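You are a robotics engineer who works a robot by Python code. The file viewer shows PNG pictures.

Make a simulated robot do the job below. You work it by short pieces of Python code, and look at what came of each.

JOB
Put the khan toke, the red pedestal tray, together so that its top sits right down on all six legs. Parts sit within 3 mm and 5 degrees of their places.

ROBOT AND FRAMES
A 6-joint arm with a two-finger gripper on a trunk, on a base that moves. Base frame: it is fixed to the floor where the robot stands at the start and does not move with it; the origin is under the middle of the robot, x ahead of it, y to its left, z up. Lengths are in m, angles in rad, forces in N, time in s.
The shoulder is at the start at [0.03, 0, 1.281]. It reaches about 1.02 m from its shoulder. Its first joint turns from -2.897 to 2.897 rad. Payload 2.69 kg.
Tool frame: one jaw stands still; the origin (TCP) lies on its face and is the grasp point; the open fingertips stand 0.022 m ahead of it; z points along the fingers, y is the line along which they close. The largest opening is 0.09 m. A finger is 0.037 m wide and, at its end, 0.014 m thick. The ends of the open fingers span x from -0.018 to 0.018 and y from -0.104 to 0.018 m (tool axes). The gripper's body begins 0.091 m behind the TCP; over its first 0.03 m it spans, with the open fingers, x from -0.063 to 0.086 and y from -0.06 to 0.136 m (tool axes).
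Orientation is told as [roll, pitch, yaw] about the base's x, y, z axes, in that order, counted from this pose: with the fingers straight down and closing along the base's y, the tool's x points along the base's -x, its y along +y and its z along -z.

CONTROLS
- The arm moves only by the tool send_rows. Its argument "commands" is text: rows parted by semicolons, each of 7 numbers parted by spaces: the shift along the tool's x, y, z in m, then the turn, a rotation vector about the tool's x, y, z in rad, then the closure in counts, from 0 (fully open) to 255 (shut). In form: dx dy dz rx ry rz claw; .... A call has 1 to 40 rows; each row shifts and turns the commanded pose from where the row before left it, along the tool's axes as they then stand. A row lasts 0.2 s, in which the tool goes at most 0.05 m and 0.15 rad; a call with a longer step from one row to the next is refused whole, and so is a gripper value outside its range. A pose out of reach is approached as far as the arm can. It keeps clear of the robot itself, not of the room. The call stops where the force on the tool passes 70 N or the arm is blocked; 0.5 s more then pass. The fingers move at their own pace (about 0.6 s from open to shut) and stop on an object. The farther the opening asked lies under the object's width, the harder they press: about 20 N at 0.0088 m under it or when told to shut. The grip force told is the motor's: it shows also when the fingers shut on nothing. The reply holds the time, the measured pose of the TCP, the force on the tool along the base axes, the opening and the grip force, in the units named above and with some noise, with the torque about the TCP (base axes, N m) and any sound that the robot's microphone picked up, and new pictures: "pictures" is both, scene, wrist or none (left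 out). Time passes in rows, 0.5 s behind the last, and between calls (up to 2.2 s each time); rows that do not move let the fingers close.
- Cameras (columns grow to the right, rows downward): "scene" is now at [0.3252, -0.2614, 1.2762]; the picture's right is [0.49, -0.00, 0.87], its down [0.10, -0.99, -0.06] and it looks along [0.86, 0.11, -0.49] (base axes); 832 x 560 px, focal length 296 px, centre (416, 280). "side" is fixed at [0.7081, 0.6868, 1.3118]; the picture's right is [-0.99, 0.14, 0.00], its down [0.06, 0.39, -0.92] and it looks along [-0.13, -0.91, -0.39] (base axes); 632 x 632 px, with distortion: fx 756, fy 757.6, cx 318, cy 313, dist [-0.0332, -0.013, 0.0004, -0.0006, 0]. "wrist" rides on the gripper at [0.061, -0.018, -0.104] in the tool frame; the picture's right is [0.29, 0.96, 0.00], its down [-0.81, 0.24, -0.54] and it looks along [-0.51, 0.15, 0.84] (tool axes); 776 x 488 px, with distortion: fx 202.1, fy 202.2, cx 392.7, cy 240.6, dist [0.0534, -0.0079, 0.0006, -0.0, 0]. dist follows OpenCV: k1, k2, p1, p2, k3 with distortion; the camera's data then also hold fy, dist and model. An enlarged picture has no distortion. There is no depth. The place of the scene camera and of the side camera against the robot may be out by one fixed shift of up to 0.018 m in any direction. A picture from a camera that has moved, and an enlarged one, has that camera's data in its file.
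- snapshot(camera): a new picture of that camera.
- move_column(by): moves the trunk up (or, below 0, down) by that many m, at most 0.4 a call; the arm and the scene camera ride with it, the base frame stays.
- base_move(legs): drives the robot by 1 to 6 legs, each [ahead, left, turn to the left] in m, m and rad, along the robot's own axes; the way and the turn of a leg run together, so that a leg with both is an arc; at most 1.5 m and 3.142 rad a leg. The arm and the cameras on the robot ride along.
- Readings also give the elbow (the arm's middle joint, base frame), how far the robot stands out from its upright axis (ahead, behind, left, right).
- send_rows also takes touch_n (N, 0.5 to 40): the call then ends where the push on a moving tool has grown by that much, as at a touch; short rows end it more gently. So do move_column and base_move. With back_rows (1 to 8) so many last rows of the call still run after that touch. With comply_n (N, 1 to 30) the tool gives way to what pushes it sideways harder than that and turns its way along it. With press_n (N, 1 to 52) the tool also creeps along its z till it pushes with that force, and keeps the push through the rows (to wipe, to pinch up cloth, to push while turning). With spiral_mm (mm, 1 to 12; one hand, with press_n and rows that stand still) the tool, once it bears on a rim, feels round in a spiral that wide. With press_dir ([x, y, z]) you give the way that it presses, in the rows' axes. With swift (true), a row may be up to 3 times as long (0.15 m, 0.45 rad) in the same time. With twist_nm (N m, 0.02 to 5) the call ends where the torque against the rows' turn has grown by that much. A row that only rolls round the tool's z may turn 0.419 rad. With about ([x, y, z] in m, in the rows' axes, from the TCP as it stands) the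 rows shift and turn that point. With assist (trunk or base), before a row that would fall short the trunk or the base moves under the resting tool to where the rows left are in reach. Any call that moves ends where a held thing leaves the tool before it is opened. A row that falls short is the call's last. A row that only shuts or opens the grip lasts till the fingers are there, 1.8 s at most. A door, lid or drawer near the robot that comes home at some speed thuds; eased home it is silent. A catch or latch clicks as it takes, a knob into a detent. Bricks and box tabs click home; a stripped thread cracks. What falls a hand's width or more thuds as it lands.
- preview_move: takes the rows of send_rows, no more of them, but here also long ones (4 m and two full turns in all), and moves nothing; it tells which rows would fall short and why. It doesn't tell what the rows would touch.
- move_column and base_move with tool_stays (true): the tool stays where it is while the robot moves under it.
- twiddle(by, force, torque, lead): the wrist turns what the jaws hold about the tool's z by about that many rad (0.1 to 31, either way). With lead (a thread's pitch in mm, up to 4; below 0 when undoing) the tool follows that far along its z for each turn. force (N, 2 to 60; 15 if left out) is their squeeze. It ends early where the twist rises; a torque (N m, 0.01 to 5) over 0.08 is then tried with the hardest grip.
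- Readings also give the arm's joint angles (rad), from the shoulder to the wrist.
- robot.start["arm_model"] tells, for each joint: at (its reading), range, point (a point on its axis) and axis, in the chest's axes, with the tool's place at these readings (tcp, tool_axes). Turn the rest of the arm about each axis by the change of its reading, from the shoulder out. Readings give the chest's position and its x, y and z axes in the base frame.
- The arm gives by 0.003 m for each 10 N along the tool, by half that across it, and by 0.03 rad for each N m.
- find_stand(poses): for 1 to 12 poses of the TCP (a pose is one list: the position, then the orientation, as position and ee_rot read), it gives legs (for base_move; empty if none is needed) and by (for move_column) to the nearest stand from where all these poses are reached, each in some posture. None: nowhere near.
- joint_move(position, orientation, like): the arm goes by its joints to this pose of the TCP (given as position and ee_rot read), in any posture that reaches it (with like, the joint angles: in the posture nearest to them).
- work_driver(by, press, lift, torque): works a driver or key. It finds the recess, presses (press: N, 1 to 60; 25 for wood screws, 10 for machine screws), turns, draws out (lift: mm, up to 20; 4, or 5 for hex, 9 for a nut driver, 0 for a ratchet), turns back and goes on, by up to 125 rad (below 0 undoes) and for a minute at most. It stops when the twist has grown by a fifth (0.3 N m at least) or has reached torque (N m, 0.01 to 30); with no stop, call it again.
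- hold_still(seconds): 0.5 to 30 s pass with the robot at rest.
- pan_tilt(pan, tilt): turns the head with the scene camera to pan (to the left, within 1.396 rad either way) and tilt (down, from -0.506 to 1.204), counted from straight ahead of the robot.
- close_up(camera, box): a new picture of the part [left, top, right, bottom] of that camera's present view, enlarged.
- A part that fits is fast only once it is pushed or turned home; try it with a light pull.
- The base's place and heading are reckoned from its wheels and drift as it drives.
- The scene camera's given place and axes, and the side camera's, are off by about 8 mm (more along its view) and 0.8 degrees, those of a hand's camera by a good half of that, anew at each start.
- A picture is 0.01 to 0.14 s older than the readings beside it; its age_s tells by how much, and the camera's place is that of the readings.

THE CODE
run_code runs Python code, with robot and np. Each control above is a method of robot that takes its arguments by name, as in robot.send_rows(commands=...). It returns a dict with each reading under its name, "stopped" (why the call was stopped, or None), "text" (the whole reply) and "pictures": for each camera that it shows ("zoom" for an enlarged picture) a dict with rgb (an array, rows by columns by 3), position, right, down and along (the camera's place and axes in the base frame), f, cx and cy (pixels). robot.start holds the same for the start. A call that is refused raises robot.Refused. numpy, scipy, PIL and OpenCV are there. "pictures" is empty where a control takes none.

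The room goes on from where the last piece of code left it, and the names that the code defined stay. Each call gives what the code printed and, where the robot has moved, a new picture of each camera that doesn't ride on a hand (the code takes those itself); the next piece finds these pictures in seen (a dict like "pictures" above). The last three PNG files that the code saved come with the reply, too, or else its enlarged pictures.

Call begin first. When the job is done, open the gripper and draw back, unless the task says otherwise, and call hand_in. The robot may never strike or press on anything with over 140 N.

Request:
begin()

```text
The code runs in /workdir/runs/start0.
t: 0.0
position: [0.2246, -0.3897, 1.1698]
ee_rot: [0.002, 0.002, -0.001]
wrist_force: [0.2, 0.6, 0.9]
moment: [-0.01, -0.02, 0.0]
opening: 0.0901
finger_force: 0.1
joint angles: [1.107, 0.284, 0.0, 2.119, 0.0, 0.738, -1.107]
elbow: [0.0989, -0.135, 1.6607]
trunk travel left (down, up): [-0.35, 0.19]
robot x, y, heading: [0.0002, 0.002, -0.002]
stands out: [0.319, 0.27, 0.27, 0.497]
chest position: [0.003, -0.0027, 1.2811]
chest axes: [[1.0, 0.0, -0.0013], [0.0, 1.0, 0.0019], [0.0013, -0.0019, 1.0]]
head pan, tilt: [-1.054, -0.113]
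at 0 s; pictures: scene, side
```

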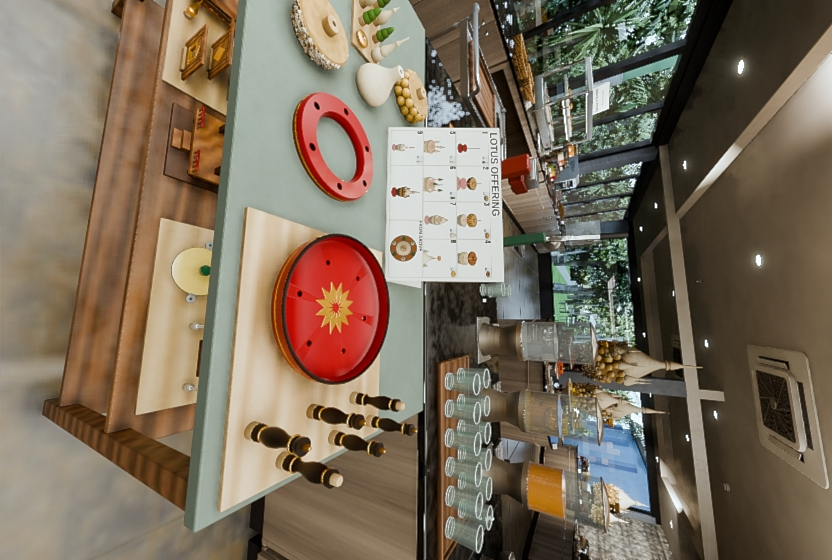

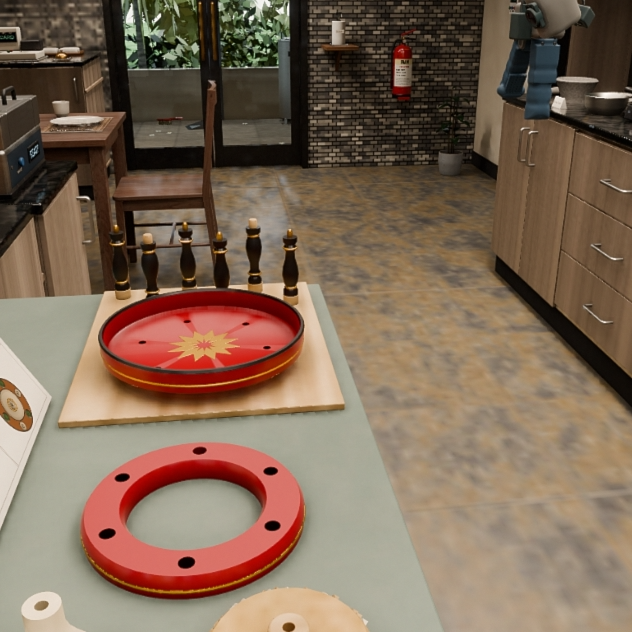

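```python
import json, os
from PIL import Image
s=robot.start
for k,v in s.items():
    if k!='pictures': print(k, v)
for c,p in s['pictures'].items():
    print(c, {k:(v if k!='rgb' else v.shape) for k,v in p.items()})
r=robot.close_up(camera='side', box=[80,200,330,420])
Image.fromarray(r['pictures']['zoom']['rgb']).save('a.png')
print(r['text'])
r=robot.close_up(camera='scene', box=[220,360,440,520])
Image.fromarray(r['pictures']['zoom']['rgb']).save('b.png')
r=robot.close_up(camera='scene', box=[375,115,515,295])
Image.fromarray(r['pictures']['zoom']['rgb']).rotate(90,expand=True).save('c.png')
print({k:(v if k!='rgb' else v.shape) for k,v in r['pictures']['zoom'].items()})
```

```text
stopped None
text t: 0.0
position: [0.2246, -0.3897, 1.1698]
ee_rot: [0.002, 0.002, -0.001]
wrist_force: [0.2, 0.6, 0.9]
moment: [-0.01, -0.02, 0.0]
opening: 0.0901
finger_force: 0.1
joint angles: [1.107, 0.284, 0.0, 2.119, 0.0, 0.738, -1.107]
elbow: [0.0989, -0.135, 1.6607]
trunk travel left (down, up): [-0.35, 0.19]
robot x, y, heading: [0.0002, 0.002, -0.002]
stands out: [0.319, 0.27, 0.27, 0.497]
chest position: [0.003, -0.0027, 1.2811]
chest axes: [[1.0, 0.0, -0.0013], [0.0, 1.0, 0.0019], [0.0013, -0.0019, 1.0]]
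head pan, tilt: [-1.054, -0.113]
t 0.0
position [0.2246, -0.3897, 1.1698]
ee_rot [0.002, 0.002, -0.001]
wrist_force [0.2, 0.6, 0.9]
moment [-0.01, -0.02, 0.0]
opening 0.0901
finger_force 0.1
joint angles [1.107, 0.284, 0.0, 2.119, 0.0, 0.738, -1.107]
elbow [0.0989, -0.135, 1.6607]
trunk travel left (down, up) [-0.35, 0.19]
robot x, y, heading [0.0002, 0.002, -0.002]
stands out [0.319, 0.27, 0.27, 0.497]
chest position [0.003, -0.0027, 1.2811]
chest axes [[1.0, 0.0, -0.0013], [0.0, 1.0, 0.0019], [0.0013, -0.0019, 1.0]]
head pan, tilt [-1.054, -0.113]
arm_model {'at': [1.10724, 0.28397, 0.0, 2.11883, -0.00017, 0.73793, -1.10724], 'range': [[-2.86234, 2.86234], [-1.46608, 2.05949], [0.0, 0.0], [0.03491, 2.56563], [-2.86234, 2.86234], [-2.00713, 2.00713], [-3.00197, 3.00197]], 'point': [[0.0285, 0.0021, -0.1724], [0.0283, 0.0024, 0.0007], [0.0434, -0.0279, 0.1176], [0.0956, -0.1325, 0.3793], [0.1448, -0.231, 0.3176], [0.2217, -0.3847, 0.1298], [0.2218, -0.3848, 0.0598]], 'axis': [[0.0013, -0.0019, -1.0], [0.8945, 0.4471, 0.0003], [0.0, 0.0, 0.0], [0.8945, 0.4471, 0.0003], [0.3021, -0.6037, -0.7377], [0.8944, 0.4473, 0.0002], [0.0015, -0.0027, -1.0]], 'slides': [False, False, False, False, False, False, False], 'tcp': [0.2221, -0.3853, -0.1082], 'tool_axes': [[-1.0, -0.0001, -0.0015], [-0.0001, 1.0, -0.0027], [0.0015, -0.0027, -1.0]]}
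scene {'position': array([ 0.3252, -0.2614,  1.2762]), 'right': array([ 0.4946, -0.0009,  0.8691]), 'down': array([ 0.0986, -0.9935, -0.0571]), 'along': array([ 0.8635,  0.1139, -0.4913]), 'f': 295.5, 'cx': 416.0, 'cy': 280.0, 'age_s': 0.039, 'rgb': (560, 832, 3)}
wrist {'position': array([ 0.1643, -0.4086,  1.2735]), 'right': array([-0.2885,  0.9575,  0.0023]), 'down': array([0.8083, 0.2422, 0.5365]), 'along': array([ 0.5132,  0.1567, -0.8439]), 'f': 202.1, 'cx': 392.7, 'cy': 240.6, 'fy': 202.2, 'dist': array([ 0.0534, -0.0079,  0.0006, -0.    ,  0.    ]), 'model': 'radial', 'age_s': 0.027, 'rgb': (488, 776, 3)}
side {'position': array([0.7081, 0.6868, 1.3118]), 'right': array([-0.9899,  0.1421,  0.    ]), 'down': array([ 0.0554,  0.3858, -0.9209]), 'along': array([-0.1309, -0.9116, -0.3898]), 'f': 756.0, 'cx': 318.0, 'cy': 313.0, 'fy': 757.6, 'dist': array([-0.0332, -0.013 ,  0.0004, -0.0006,  0.    ]), 'model': 'radial', 'age_s': 0.037, 'rgb': (632, 632, 3)}
2.52 times; it has an f, cx and cy of its own
{'position': array([ 0.3252, -0.2614,  1.2762]), 'right': array([ 0.4946, -0.0009,  0.8691]), 'down': array([ 0.0986, -0.9935, -0.0571]), 'along': array([ 0.8635,  0.1139, -0.4913]), 'f': 919.2, 'cx': 325.8, 'cy': 513.3, 'age_s': 0.039, 'rgb': (560, 832, 3)}
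at 0 s; pictures: a.png, b.png, c.png
```

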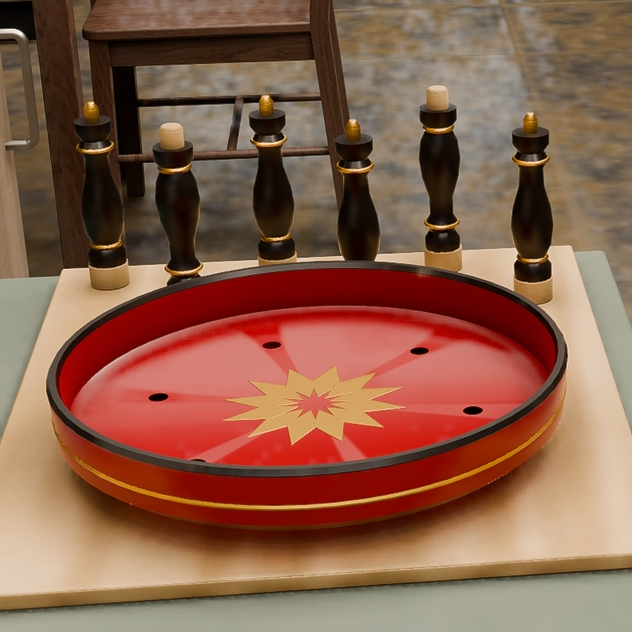

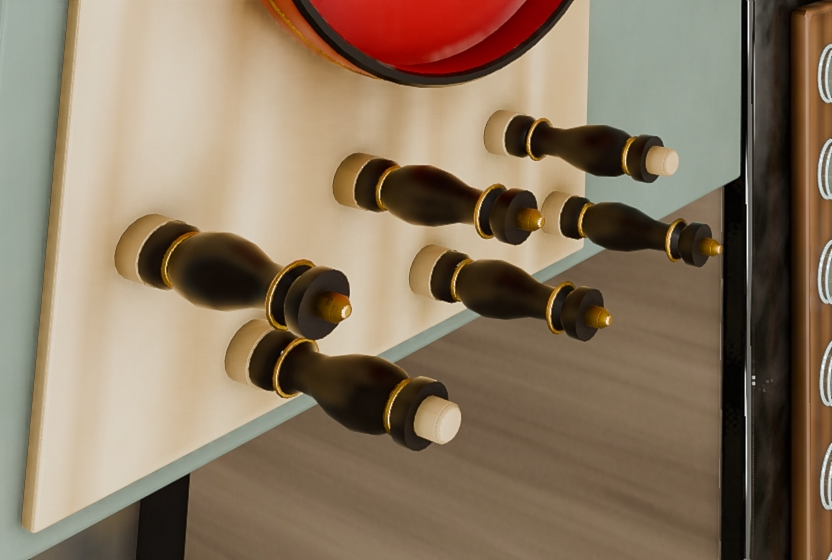

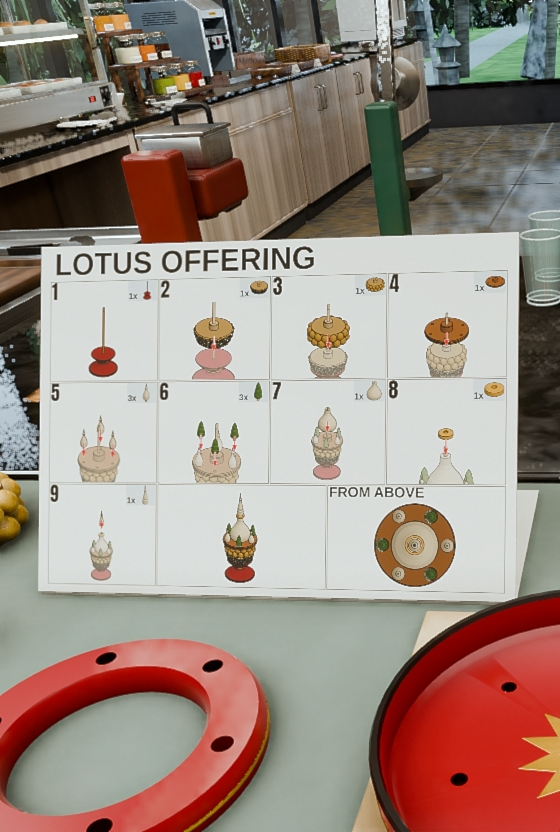

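```python
import cv2
from scipy.spatial.transform import Rotation as Rot
from scipy.optimize import least_squares
np.set_printoptions(precision=4, suppress=True, linewidth=160)
def camR(p): return np.array([p['right'],p['down'],p['along']]).T
def camK(p): return np.array([[p['f'],0,p['cx']],[0,p.get('fy',p['f']),p['cy']],[0,0,1.]])
def ray(p,u,v):
    d=p.get('dist',None)
    if d is not None:
        x=cv2.undistortPointsIter(np.array([[[u,v]]],float),camK(p),np.array(d,float),None,None,(3,100,1e-9))[0,0]
    else: x=[(u-p['cx'])/p['f'],(v-p['cy'])/p.get('fy',p['f'])]
    r=camR(p)@np.array([x[0],x[1],1.]); return np.array(p['position']),r/np.linalg.norm(r)
def proj(p,X):
    X=np.atleast_2d(X); c=(X-np.array(p['position']))@camR(p)
    d=p.get('dist',None)
    uv,_=cv2.projectPoints(c.reshape(-1,1,3),np.zeros(3),np.zeros(3),camK(p),np.array(d,float) if d is not None else None)
    return uv.reshape(-1,2)
def tri(rays):
    A=np.zeros((3,3));b=np.zeros(3)
    for o,d in rays:
        M=np.eye(3)-np.outer(d,d);A+=M;b+=M@o
    X=np.linalg.solve(A,b)
    return X,[np.linalg.norm(np.cross(X-o,d)) for o,d in rays]
def onz(p,u,v,z):
    o,d=ray(p,u,v);return o+d*(z-o[2])/d[2]
P=s['pictures']
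Image.fromarray(P['wrist']['rgb']).save('a.png')
pairs={'star':((335,307),(205,345)),'board near left':((246,208),(344,405)),'board near right':((220,510),(307,284)),'legA tip':((308,449),(290,229)),'legB tip':((338,480),(253,219)),'legC tip':((383,451),(186,222)),'legD':((368,420),(220,232)),'legE':((400,405),(148,235)),'legF':((415,431),(115,225)),'ringhole':((318,104),(272,525)),'table corner':((194,531),(318,284))}
for k,(a,b) in pairs.items():
    print(k,*tri([ray(P['scene'],*a),ray(P['side'],*b)]))
```

```text
star [ 0.7281 -0.2486  0.8744] [np.float64(0.00012060666162934817), np.float64(0.00012060666162940654)]
board near left [ 0.5644 -0.1057  0.8507] [np.float64(0.002272359669425816), np.float64(0.002272359669425746)]
board near right [ 0.5559 -0.5101  0.8554] [np.float64(0.0008886495137238631), np.float64(0.0008886495137241322)]
legA tip [ 0.5905 -0.4241  0.9772] [np.float64(0.002101007129448717), np.float64(0.002101007129448771)]
legB tip [ 0.6432 -0.483   0.9779] [np.float64(0.0027325256819947757), np.float64(0.002732525681995111)]
legC tip [ 0.749  -0.487   0.9757] [np.float64(0.003183058155239426), np.float64(0.0031830581552393434)]
legD [ 0.6985 -0.4218  0.9794] [np.float64(5.720776071104294e-05), np.float64(5.720776071108902e-05)]
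legE [ 0.8043 -0.4287  0.9739] [np.float64(0.0038704700947267993), np.float64(0.0038704700947266727)]
legF [ 0.8597 -0.4922  0.9736] [np.float64(0.003616963086011379), np.float64(0.00361696308601148)]
ringhole [0.6731 0.1263 0.8667] [np.float64(0.0034047609301465762), np.float64(0.003404760930146588)]
table corner [ 0.5333 -0.5243  0.8475] [np.float64(0.0011333271371598553), np.float64(0.0011333271371599676)]
at 0 s; pictures: a.png
```

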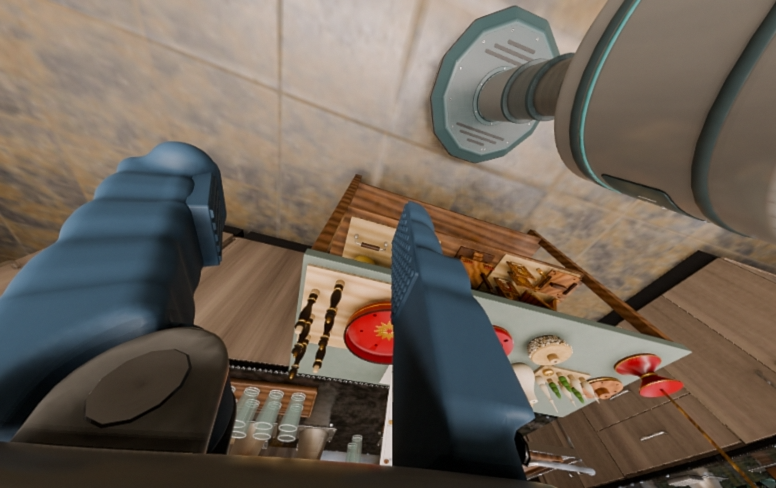

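```python
def zoom(cam,box,name=None,rot=0):
    r=robot.close_up(camera=cam, box=[int(round(b)) for b in box]); p=r['pictures']['zoom']
    if name: Image.fromarray(p['rgb']).rotate(rot,expand=True).save(name)
    return p
zg=zoom('side',[470,0,610,140],'a.png')
zr=zoom('side',[70,400,320,632],'b.png')
zt=zoom('scene',[260,220,400,395],'c.png',90)
```

```text
at 0 s; pictures: a.png, b.png, c.png
```

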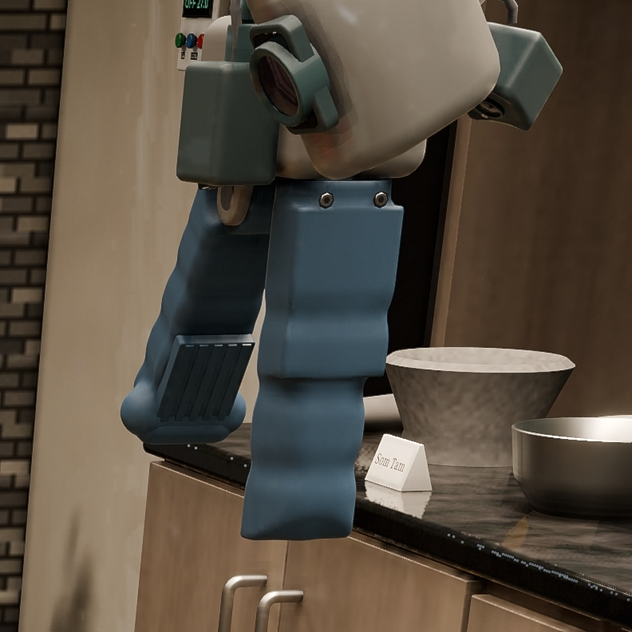

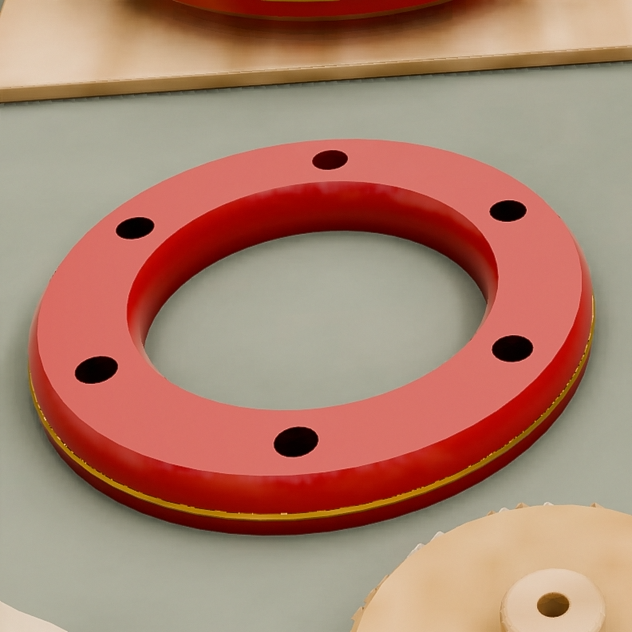

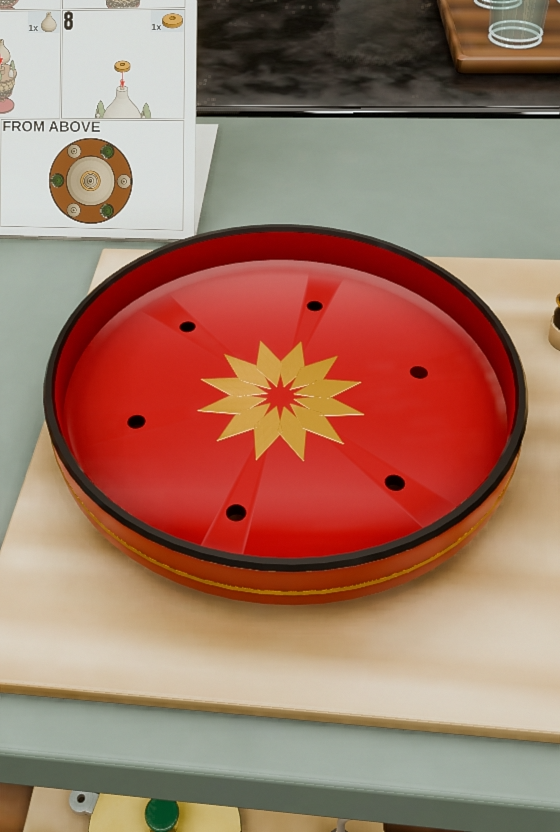

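```python
H=[(329,159),(508,210),(512,348),(296,441),(96,369),(135,227)]
for z in (0.865,0.87):
    X=np.array([onz(zr,u,v,z) for u,v in H]); c=X.mean(0); print(z,c,np.linalg.norm(X-c,axis=1),np.degrees(np.arctan2(*(X-c)[:,[1,0]].T)))
print(X)
print('hole dia',np.linalg.norm(onz(zr,274,442,.867)-onz(zr,319,440,.867)))
T=[(187,326),(314,305),(418,372),(395,482),(235,512),(136,421)]
T=[(831-b,a) for a,b in T]
X=np.array([onz(zt,u,v,0.874) for u,v in T]); c=X.mean(0); print(c,np.linalg.norm(X-c,axis=1),np.degrees(np.arctan2(*(X-c)[:,[1,0]].T)))
Rm=[(44,385),(526,390),(285,226),(285,570)]
for z in (0.89,0.9):
  print(np.array([onz(zt,831-b,a,z) for a,b in Rm]))
poses=[[0.59,-0.42,0.95,0,0,0],[0.86,-0.49,0.95,0,0,0],[0.73,0.23,0.96,0,0,0],[0.82,0.15,0.96,0,0,0],[0.62,0.15,0.96,0,0,0],[0.73,-0.25,1.1,0,0,0]]
print(robot.find_stand(poses=poses))
```

```text
0.865 [0.7414 0.0799 0.865 ] [0.0864 0.0863 0.086  0.0864 0.0861 0.086 ] [ -93.5498 -153.6009  146.1043   86.3191   26.4614  -33.851 ]
0.87 [0.741  0.0867 0.87  ] [0.0855 0.0853 0.0851 0.0854 0.0852 0.085 ] [ -93.5498 -153.6009  146.1043   86.3191   26.4614  -33.851 ]
[[0.7358 0.0014 0.87  ]
 [0.6646 0.0487 0.87  ]
 [0.6704 0.1341 0.87  ]
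 [0.7465 0.1719 0.87  ]
 [0.8173 0.1246 0.87  ]
 [0.8117 0.0393 0.87  ]]
hole dia 0.015112282466249951
[ 0.7311 -0.2493  0.874 ] [0.0845 0.085  0.0842 0.0847 0.0847 0.0844] [  45.6422  -14.1799  -74.3778 -134.1623  165.5388  105.8607]
[[ 0.718  -0.1143  0.89  ]
 [ 0.7249 -0.3848  0.89  ]
 [ 0.8803 -0.2505  0.89  ]
 [ 0.6057 -0.2542  0.89  ]]
[[ 0.7078 -0.1181  0.9   ]
 [ 0.7146 -0.3816  0.9   ]
 [ 0.8659 -0.2508  0.9   ]
 [ 0.5985 -0.2544  0.9   ]]
{'stopped': None, 'text': 'legs: [[0.225, -0.15, 0.0]]\nby: 0.0', 'legs': [[0.225, -0.15, 0.0]], 'by': 0.0, 'pictures': {}}
at 0 s; pictures: scene, side
```

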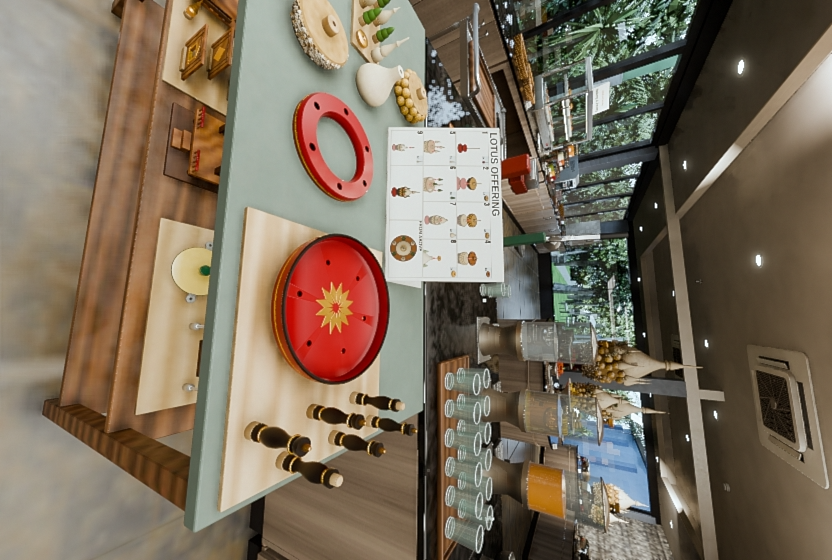

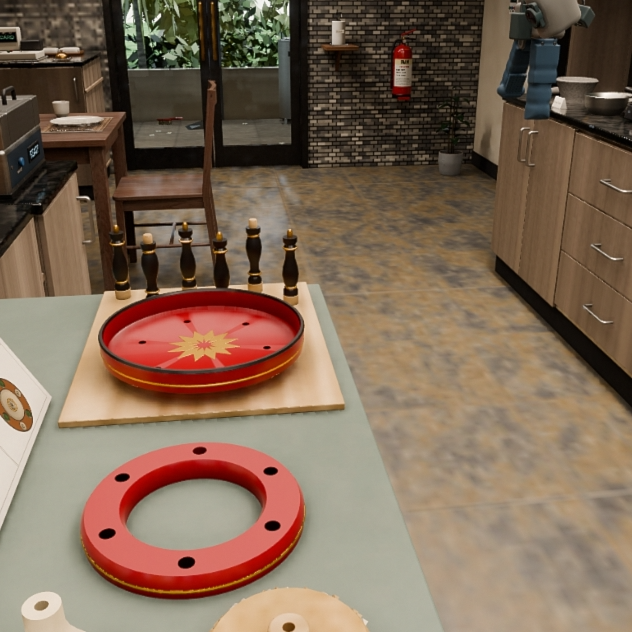

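```python
r=robot.base_move(legs=[[0.19,-0.22,0.0]])
print(r['text'])
p=r['pictures']['scene']; print({k:v for k,v in p.items() if k!='rgb'})
w=robot.snapshot(camera='wrist')['pictures']['wrist']; Image.fromarray(w['rgb']).save('a.png')
```

```text
t: 2.4
position: [0.4161, -0.6099, 1.1688]
ee_rot: [0.0, 0.002, -0.005]
wrist_force: [0.2, 0.0, -0.1]
moment: [0.02, 0.03, 0.0]
opening: 0.0901
finger_force: 0.1
joint angles: [1.107, 0.286, 0.0, 2.115, -0.002, 0.74, -1.107]
elbow: [0.2918, -0.3554, 1.658]
trunk travel left (down, up): [-0.35, 0.19]
robot x, y, heading: [0.1921, -0.2194, -0.004]
stands out: [0.32, 0.27, 0.27, 0.498]
chest position: [0.1944, -0.2204, 1.2803]
chest axes: [[1.0, -0.005, -0.0015], [0.005, 1.0, 0.0021], [0.0015, -0.0022, 1.0]]
head pan, tilt: [-1.054, -0.113]
{'position': array([ 0.5172, -0.4821,  1.2757]), 'right': array([ 0.4959, -0.0047,  0.8684]), 'down': array([ 0.0935, -0.9939, -0.0588]), 'along': array([ 0.8633,  0.1103, -0.4925]), 'f': 295.5, 'cx': 416.0, 'cy': 280.0, 'age_s': 0.042}
at 2 s; pictures: scene, side, a.png
```

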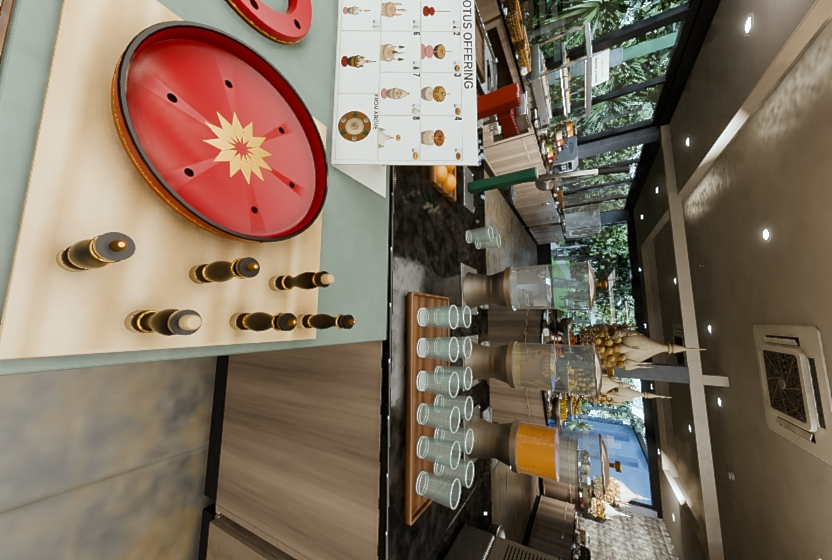

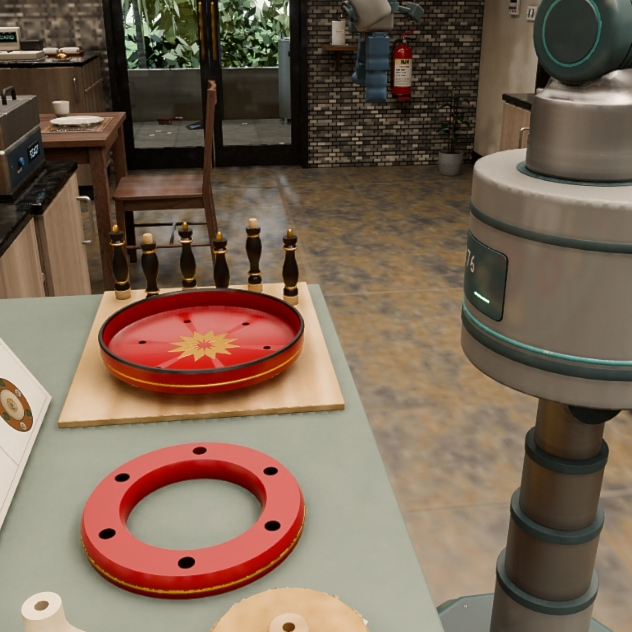

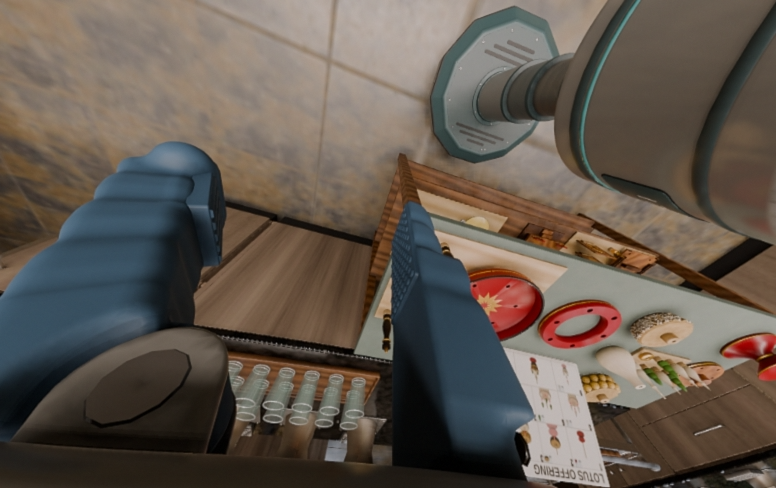

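```python
R0=np.diag([-1.,1,-1])
def e2R(e): return Rot.from_euler('xyz',e).as_matrix()@R0
def R2e(R): return Rot.from_matrix(R@R0).as_euler('xyz')
def Rz(a): return Rot.from_euler('z',a).as_matrix()
def Rdown(yawdeg=0,pitchdeg=0,rolldeg=0): return e2R(np.radians([rolldeg,pitchdeg,yawdeg]))
ST={'r':r,'claw':0}
def upd(r):
    if 'position' in r: ST['r']=r
    return r
def pose():
    r=ST['r']; return np.array(r['position'],float),e2R(r['ee_rot'])
def brief(r=None):
    r=r or ST['r']
    print('t',r['t'],'pos',r['position'],'rot',np.degrees(r['ee_rot']).round(1),'F',r['wrist_force'],'M',r['moment'],'op',r['opening'],'gf',r['finger_force'],'q',r['joint angles'],'STOP' if r['stopped'] else '',r['stopped'] or '')
    known=('t:','position','ee_rot','wrist_force','moment','opening','finger_force','joint angles','elbow','trunk travel','robot x','stands out','chest','head pan')
    ex=[l for l in r['text'].split('\n') if not l.startswith(known)]
    if ex: print('   ',ex)
def mkrows(p0,Ra,p1,Rb,claw,step=0.03,rstep=0.1,nmin=1,ease=True):
    rv=Rot.from_matrix(Ra.T@Rb).as_rotvec()
    n=max(nmin,int(np.ceil(np.linalg.norm(p1-p0)/step)),int(np.ceil(np.linalg.norm(rv)/rstep)))
    w=np.ones(n)
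    if ease and n>=3: w=np.r_[0.35,0.7,np.ones(n-1),0.7,0.35]
    sarr=np.r_[0,np.cumsum(w)/w.sum()]
    rows=[]
    for i in range(len(w)):
        Rc=Ra@Rot.from_rotvec(rv*sarr[i]).as_matrix(); ds=sarr[i+1]-sarr[i]
        rows.append([*(Rc.T@(p1-p0)*ds),*(rv*ds),claw])
    return rows
def fmt(rows): return '; '.join(' '.join('%.6f'%x for x in r[:6])+' %d'%r[6] for r in rows)
def send(rows,**kw):
    for i in range(0,len(rows),40):
        r=upd(robot.send_rows(commands=fmt(rows[i:i+40]),**kw))
        ST['claw']=int(rows[min(i+39,len(rows)-1)][6])
        if r['stopped']: break
    return r
def goto(p=None,R=None,claw=None,step=0.03,rstep=0.1,quiet=False,nmin=1,ease=True,**kw):
    p0,Ra=pose()
    p=p0 if p is None else np.array(p,float); R=Ra if R is None else R
    r=send(mkrows(p0,Ra,p,R,ST['claw'] if claw is None else claw,step,rstep,nmin,ease),**kw)
    if not quiet: brief(r)
    return r
def snap(cam,name=None,rot=0):
    p=robot.snapshot(camera=cam)['pictures'][cam]
    if name: Image.fromarray(p['rgb']).rotate(rot,expand=True).save(name)
    return p
def camintool(p):
    t,R=pose(); return R.T@(p['position']-t), R.T@camR(p)
print(camintool(p))
r=goto([0.55,-0.52,1.17],Rdown(0))
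print(r['text'])
p=snap('scene'); print(camintool(p))
```

```text
(array([-0.1002,  0.1283, -0.1071]), array([[-0.4942, -0.0986, -0.8637],
       [-0.0022, -0.9934,  0.1146],
       [-0.8694,  0.0586,  0.4908]]))
t 5.3 pos [0.5497, -0.5191, 1.172] rot [ 0.   0.1 -0.3] F [0.8, 0.2, 0.0] M [-0.01, 0.01, 0.02] op 0.0901 gf 0.1 q [0.738, 0.297, 0.0, 2.089, 0.0, 0.756, -0.738]  
    ["joints allow a turn about the tool's z of: [3.665, -2.269]"]
t: 5.3
position: [0.5497, -0.5191, 1.172]
ee_rot: [0.0, 0.002, -0.005]
wrist_force: [0.8, 0.2, 0.0]
moment: [-0.01, 0.01, 0.02]
opening: 0.0901
finger_force: 0.1
joint angles: [0.738, 0.297, 0.0, 2.089, 0.0, 0.756, -0.738]
elbow: [0.3361, -0.3238, 1.6581]
joints allow a turn about the tool's z of: [3.665, -2.269]
trunk travel left (down, up): [-0.35, 0.19]
robot x, y, heading: [0.1919, -0.2193, -0.004]
stands out: [0.453, 0.27, 0.27, 0.406]
chest position: [0.1944, -0.2193, 1.2806]
chest axes: [[1.0, -0.005, -0.0019], [0.005, 1.0, 0.0014], [0.0019, -0.0014, 1.0]]
head pan, tilt: [-1.054, -0.113]
(array([-0.1002,  0.1286, -0.107 ]), array([[-0.4937, -0.0985, -0.864 ],
       [-0.0018, -0.9934,  0.1143],
       [-0.8697,  0.058 ,  0.4902]]))
at 5 s; pictures: scene, side
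```

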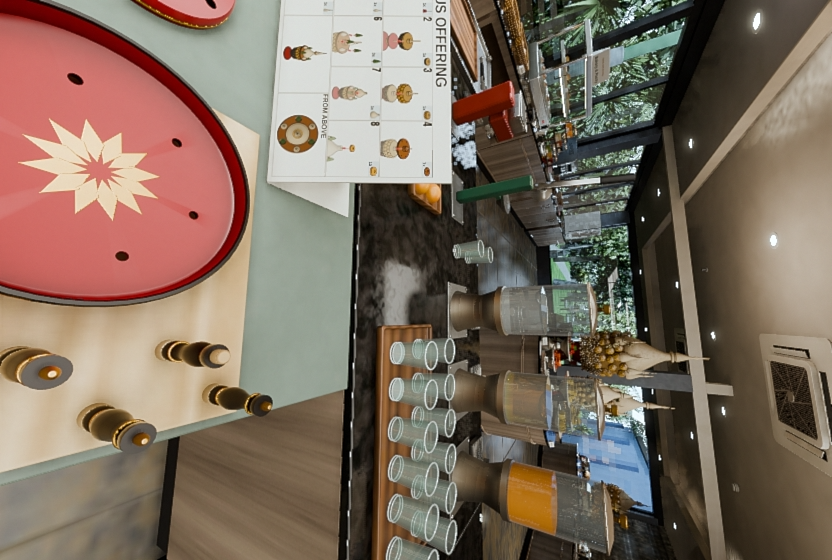

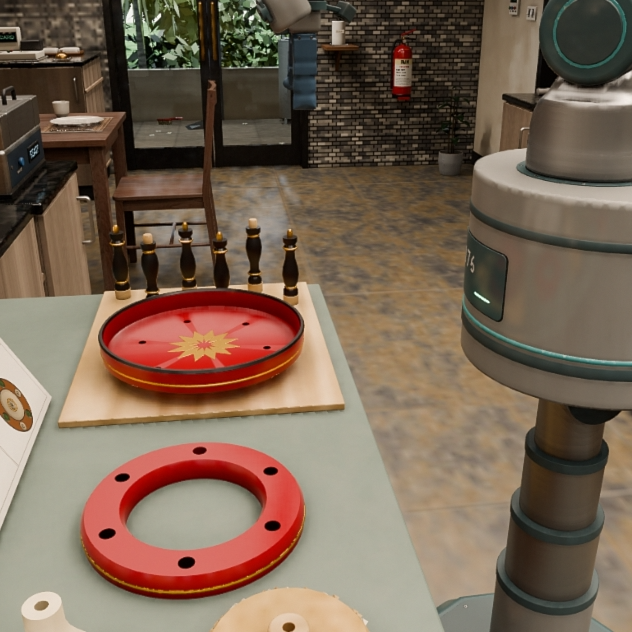

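```python
r=goto([0.60,-0.15,1.12],Rdown(0))
p=snap('side'); uv=proj(p,[pose()[0]])[0]; print(uv)
z1=zoom('side',[uv[0]-170,0,uv[0]+130,300],'a.png')
r=upd(robot.pan_tilt(pan=0,tilt=0)); print(camintool(r['pictures']['scene'])); brief()
z2=zoom('side',[uv[0]-170,0,uv[0]+130,300],'b.png')
r=upd(robot.pan_tilt(pan=0,tilt=0.8)); print(camintool(r['pictures']['scene'])); brief()
z3=zoom('side',[uv[0]-170,0,uv[0]+130,300],'c.png')
```

```text
t 9.7 pos [0.596, -0.1502, 1.1214] rot [ 0.2 -0.2  0.2] F [0.4, 0.7, 0.8] M [0.01, -0.02, 0.01] op 0.0901 gf 0.1 q [-0.183, 0.278, 0.0, 2.321, 0.007, 0.538, 0.169]  
    ["joints allow a turn about the tool's z of: [2.793, -3.142]"]
[310.9212 176.4161]
(array([-0.0008,  0.1152, -0.0444]), array([[-1.    ,  0.0007, -0.0017],
       [-0.0007, -1.    ,  0.0008],
       [-0.0017,  0.0008,  1.    ]]))
t 11.4 pos [0.5962, -0.1501, 1.1214] rot [ 0.2 -0.2  0.2] F [0.3, 0.4, 0.0] M [0.0, -0.03, 0.01] op 0.0901 gf 0.0 q [-0.183, 0.278, 0.0, 2.321, 0.007, 0.538, 0.169]  
(array([-0.0007,  0.0226, -0.0623]), array([[-1.    ,  0.0017, -0.0006],
       [-0.0007, -0.6972, -0.7168],
       [-0.0016, -0.7169,  0.6973]]))
t 12.9 pos [0.5962, -0.1501, 1.1214] rot [ 0.2 -0.2  0.2] F [0.5, -1.0, 0.5] M [0.0, 0.03, 0.03] op 0.0901 gf 0.0 q [-0.183, 0.278, 0.0, 2.321, 0.007, 0.538, 0.169]
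at 13 s; pictures: scene, side, a.png, b.png, c.png
```

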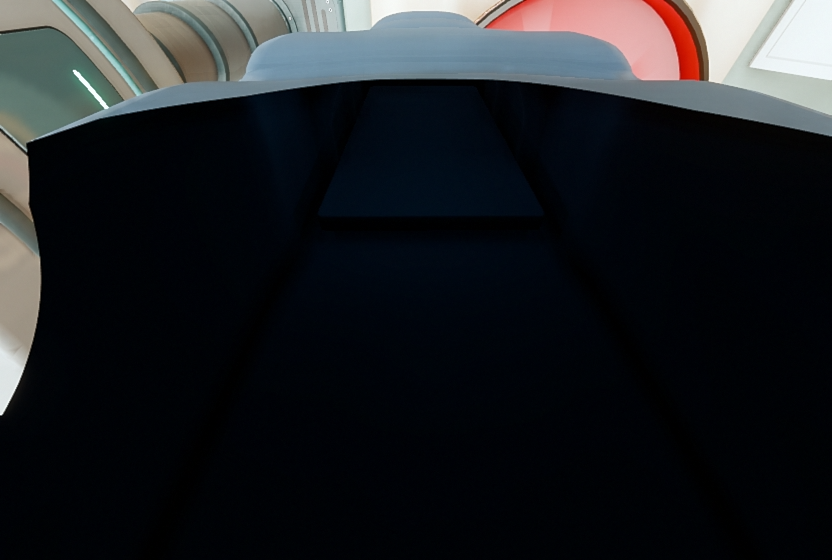

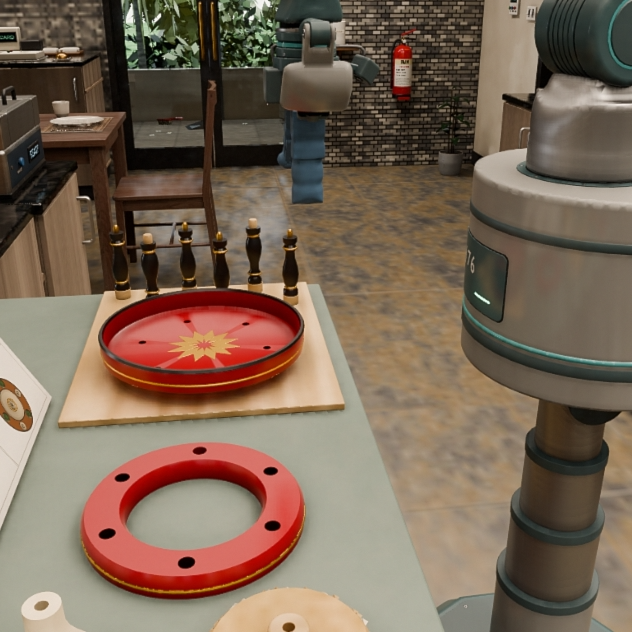

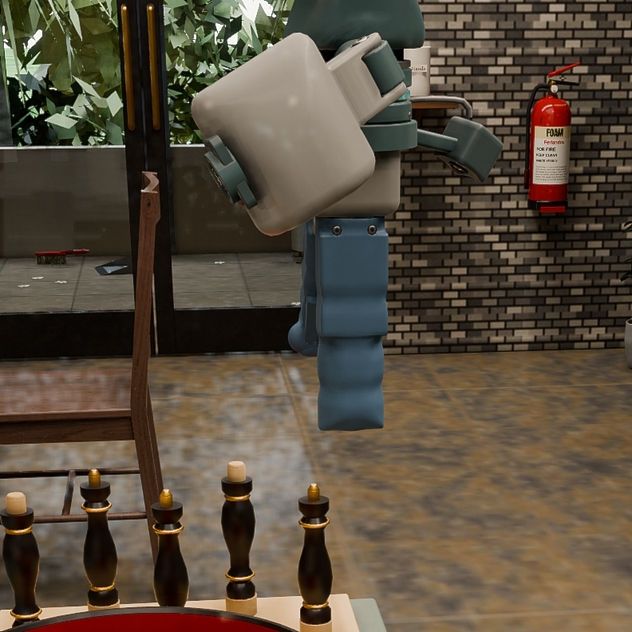

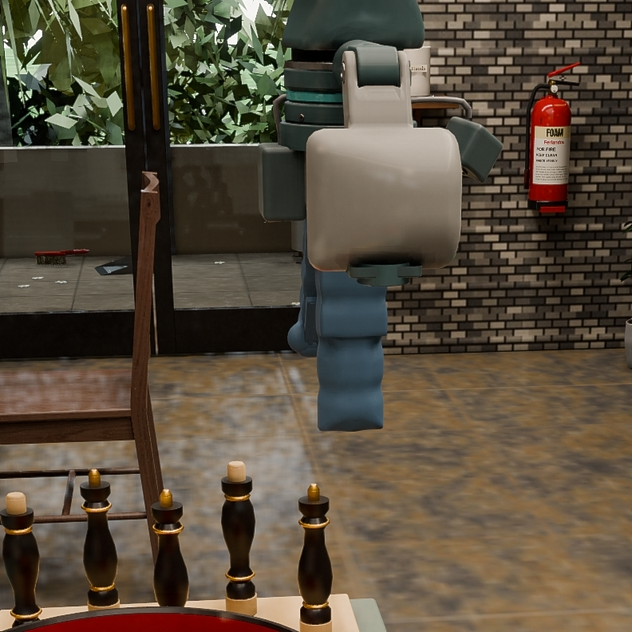

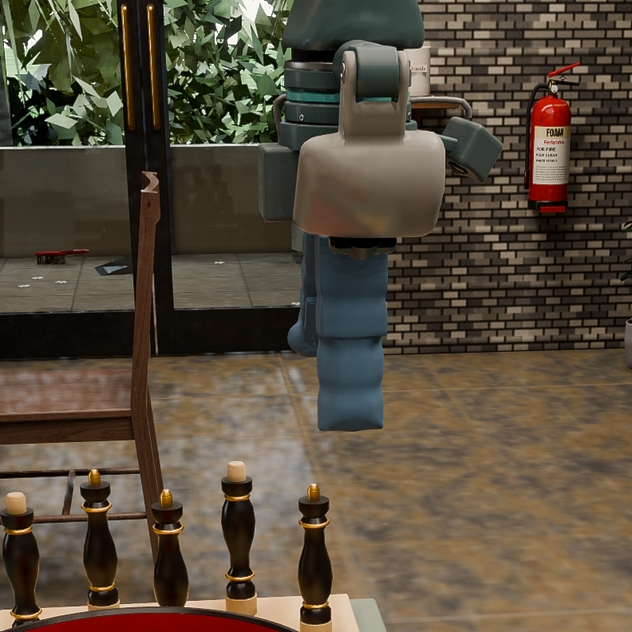

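```python
r=upd(robot.pan_tilt(pan=0,tilt=0)); print(camintool(r['pictures']['scene']))
r=goto([0.66,0.10,1.06],Rdown(-90))
p=snap('side'); uv=proj(p,[pose()[0]])[0]; print(uv)
ims=[]
def claw(c,n=1,**kw):
    r=send([[0,0,0,0,0,0,c]]*n,**kw); return r
for c in (0,120,185,235):
    r=claw(c); print(c,r['opening'],r['finger_force'])
    z1=zoom('side',[uv[0]-80,uv[1]-150,uv[0]+160,uv[1]+60]); ims.append(z1['rgb'])
Image.fromarray(np.vstack([np.hstack(ims[:2]),np.hstack(ims[2:])])).save('a.png')
snap('wrist','b.png');
```

```text
(array([-0.0008,  0.1151, -0.0444]), array([[-1.    ,  0.0007, -0.0016],
       [-0.0007, -1.    ,  0.0009],
       [-0.0016,  0.0009,  1.    ]]))
t 18.8 pos [0.6612, 0.1016, 1.0596] rot [ -0.1  -0.3 -90.1] F [-0.4, 1.0, 0.9] M [0.02, 0.02, -0.01] op 0.0901 gf 0.0 q [-0.637, 0.672, 0.0, 1.826, -0.003, 0.646, 2.204]  
    ["joints allow a turn about the tool's z of: [0.698, -5.236]"]
[274.4703 317.6118]
0 0.0901 0.1
120 0.0474 0.1
185 0.0244 0.2
235 0.0073 0.0
at 22 s; pictures: scene, side, a.png, b.png
```

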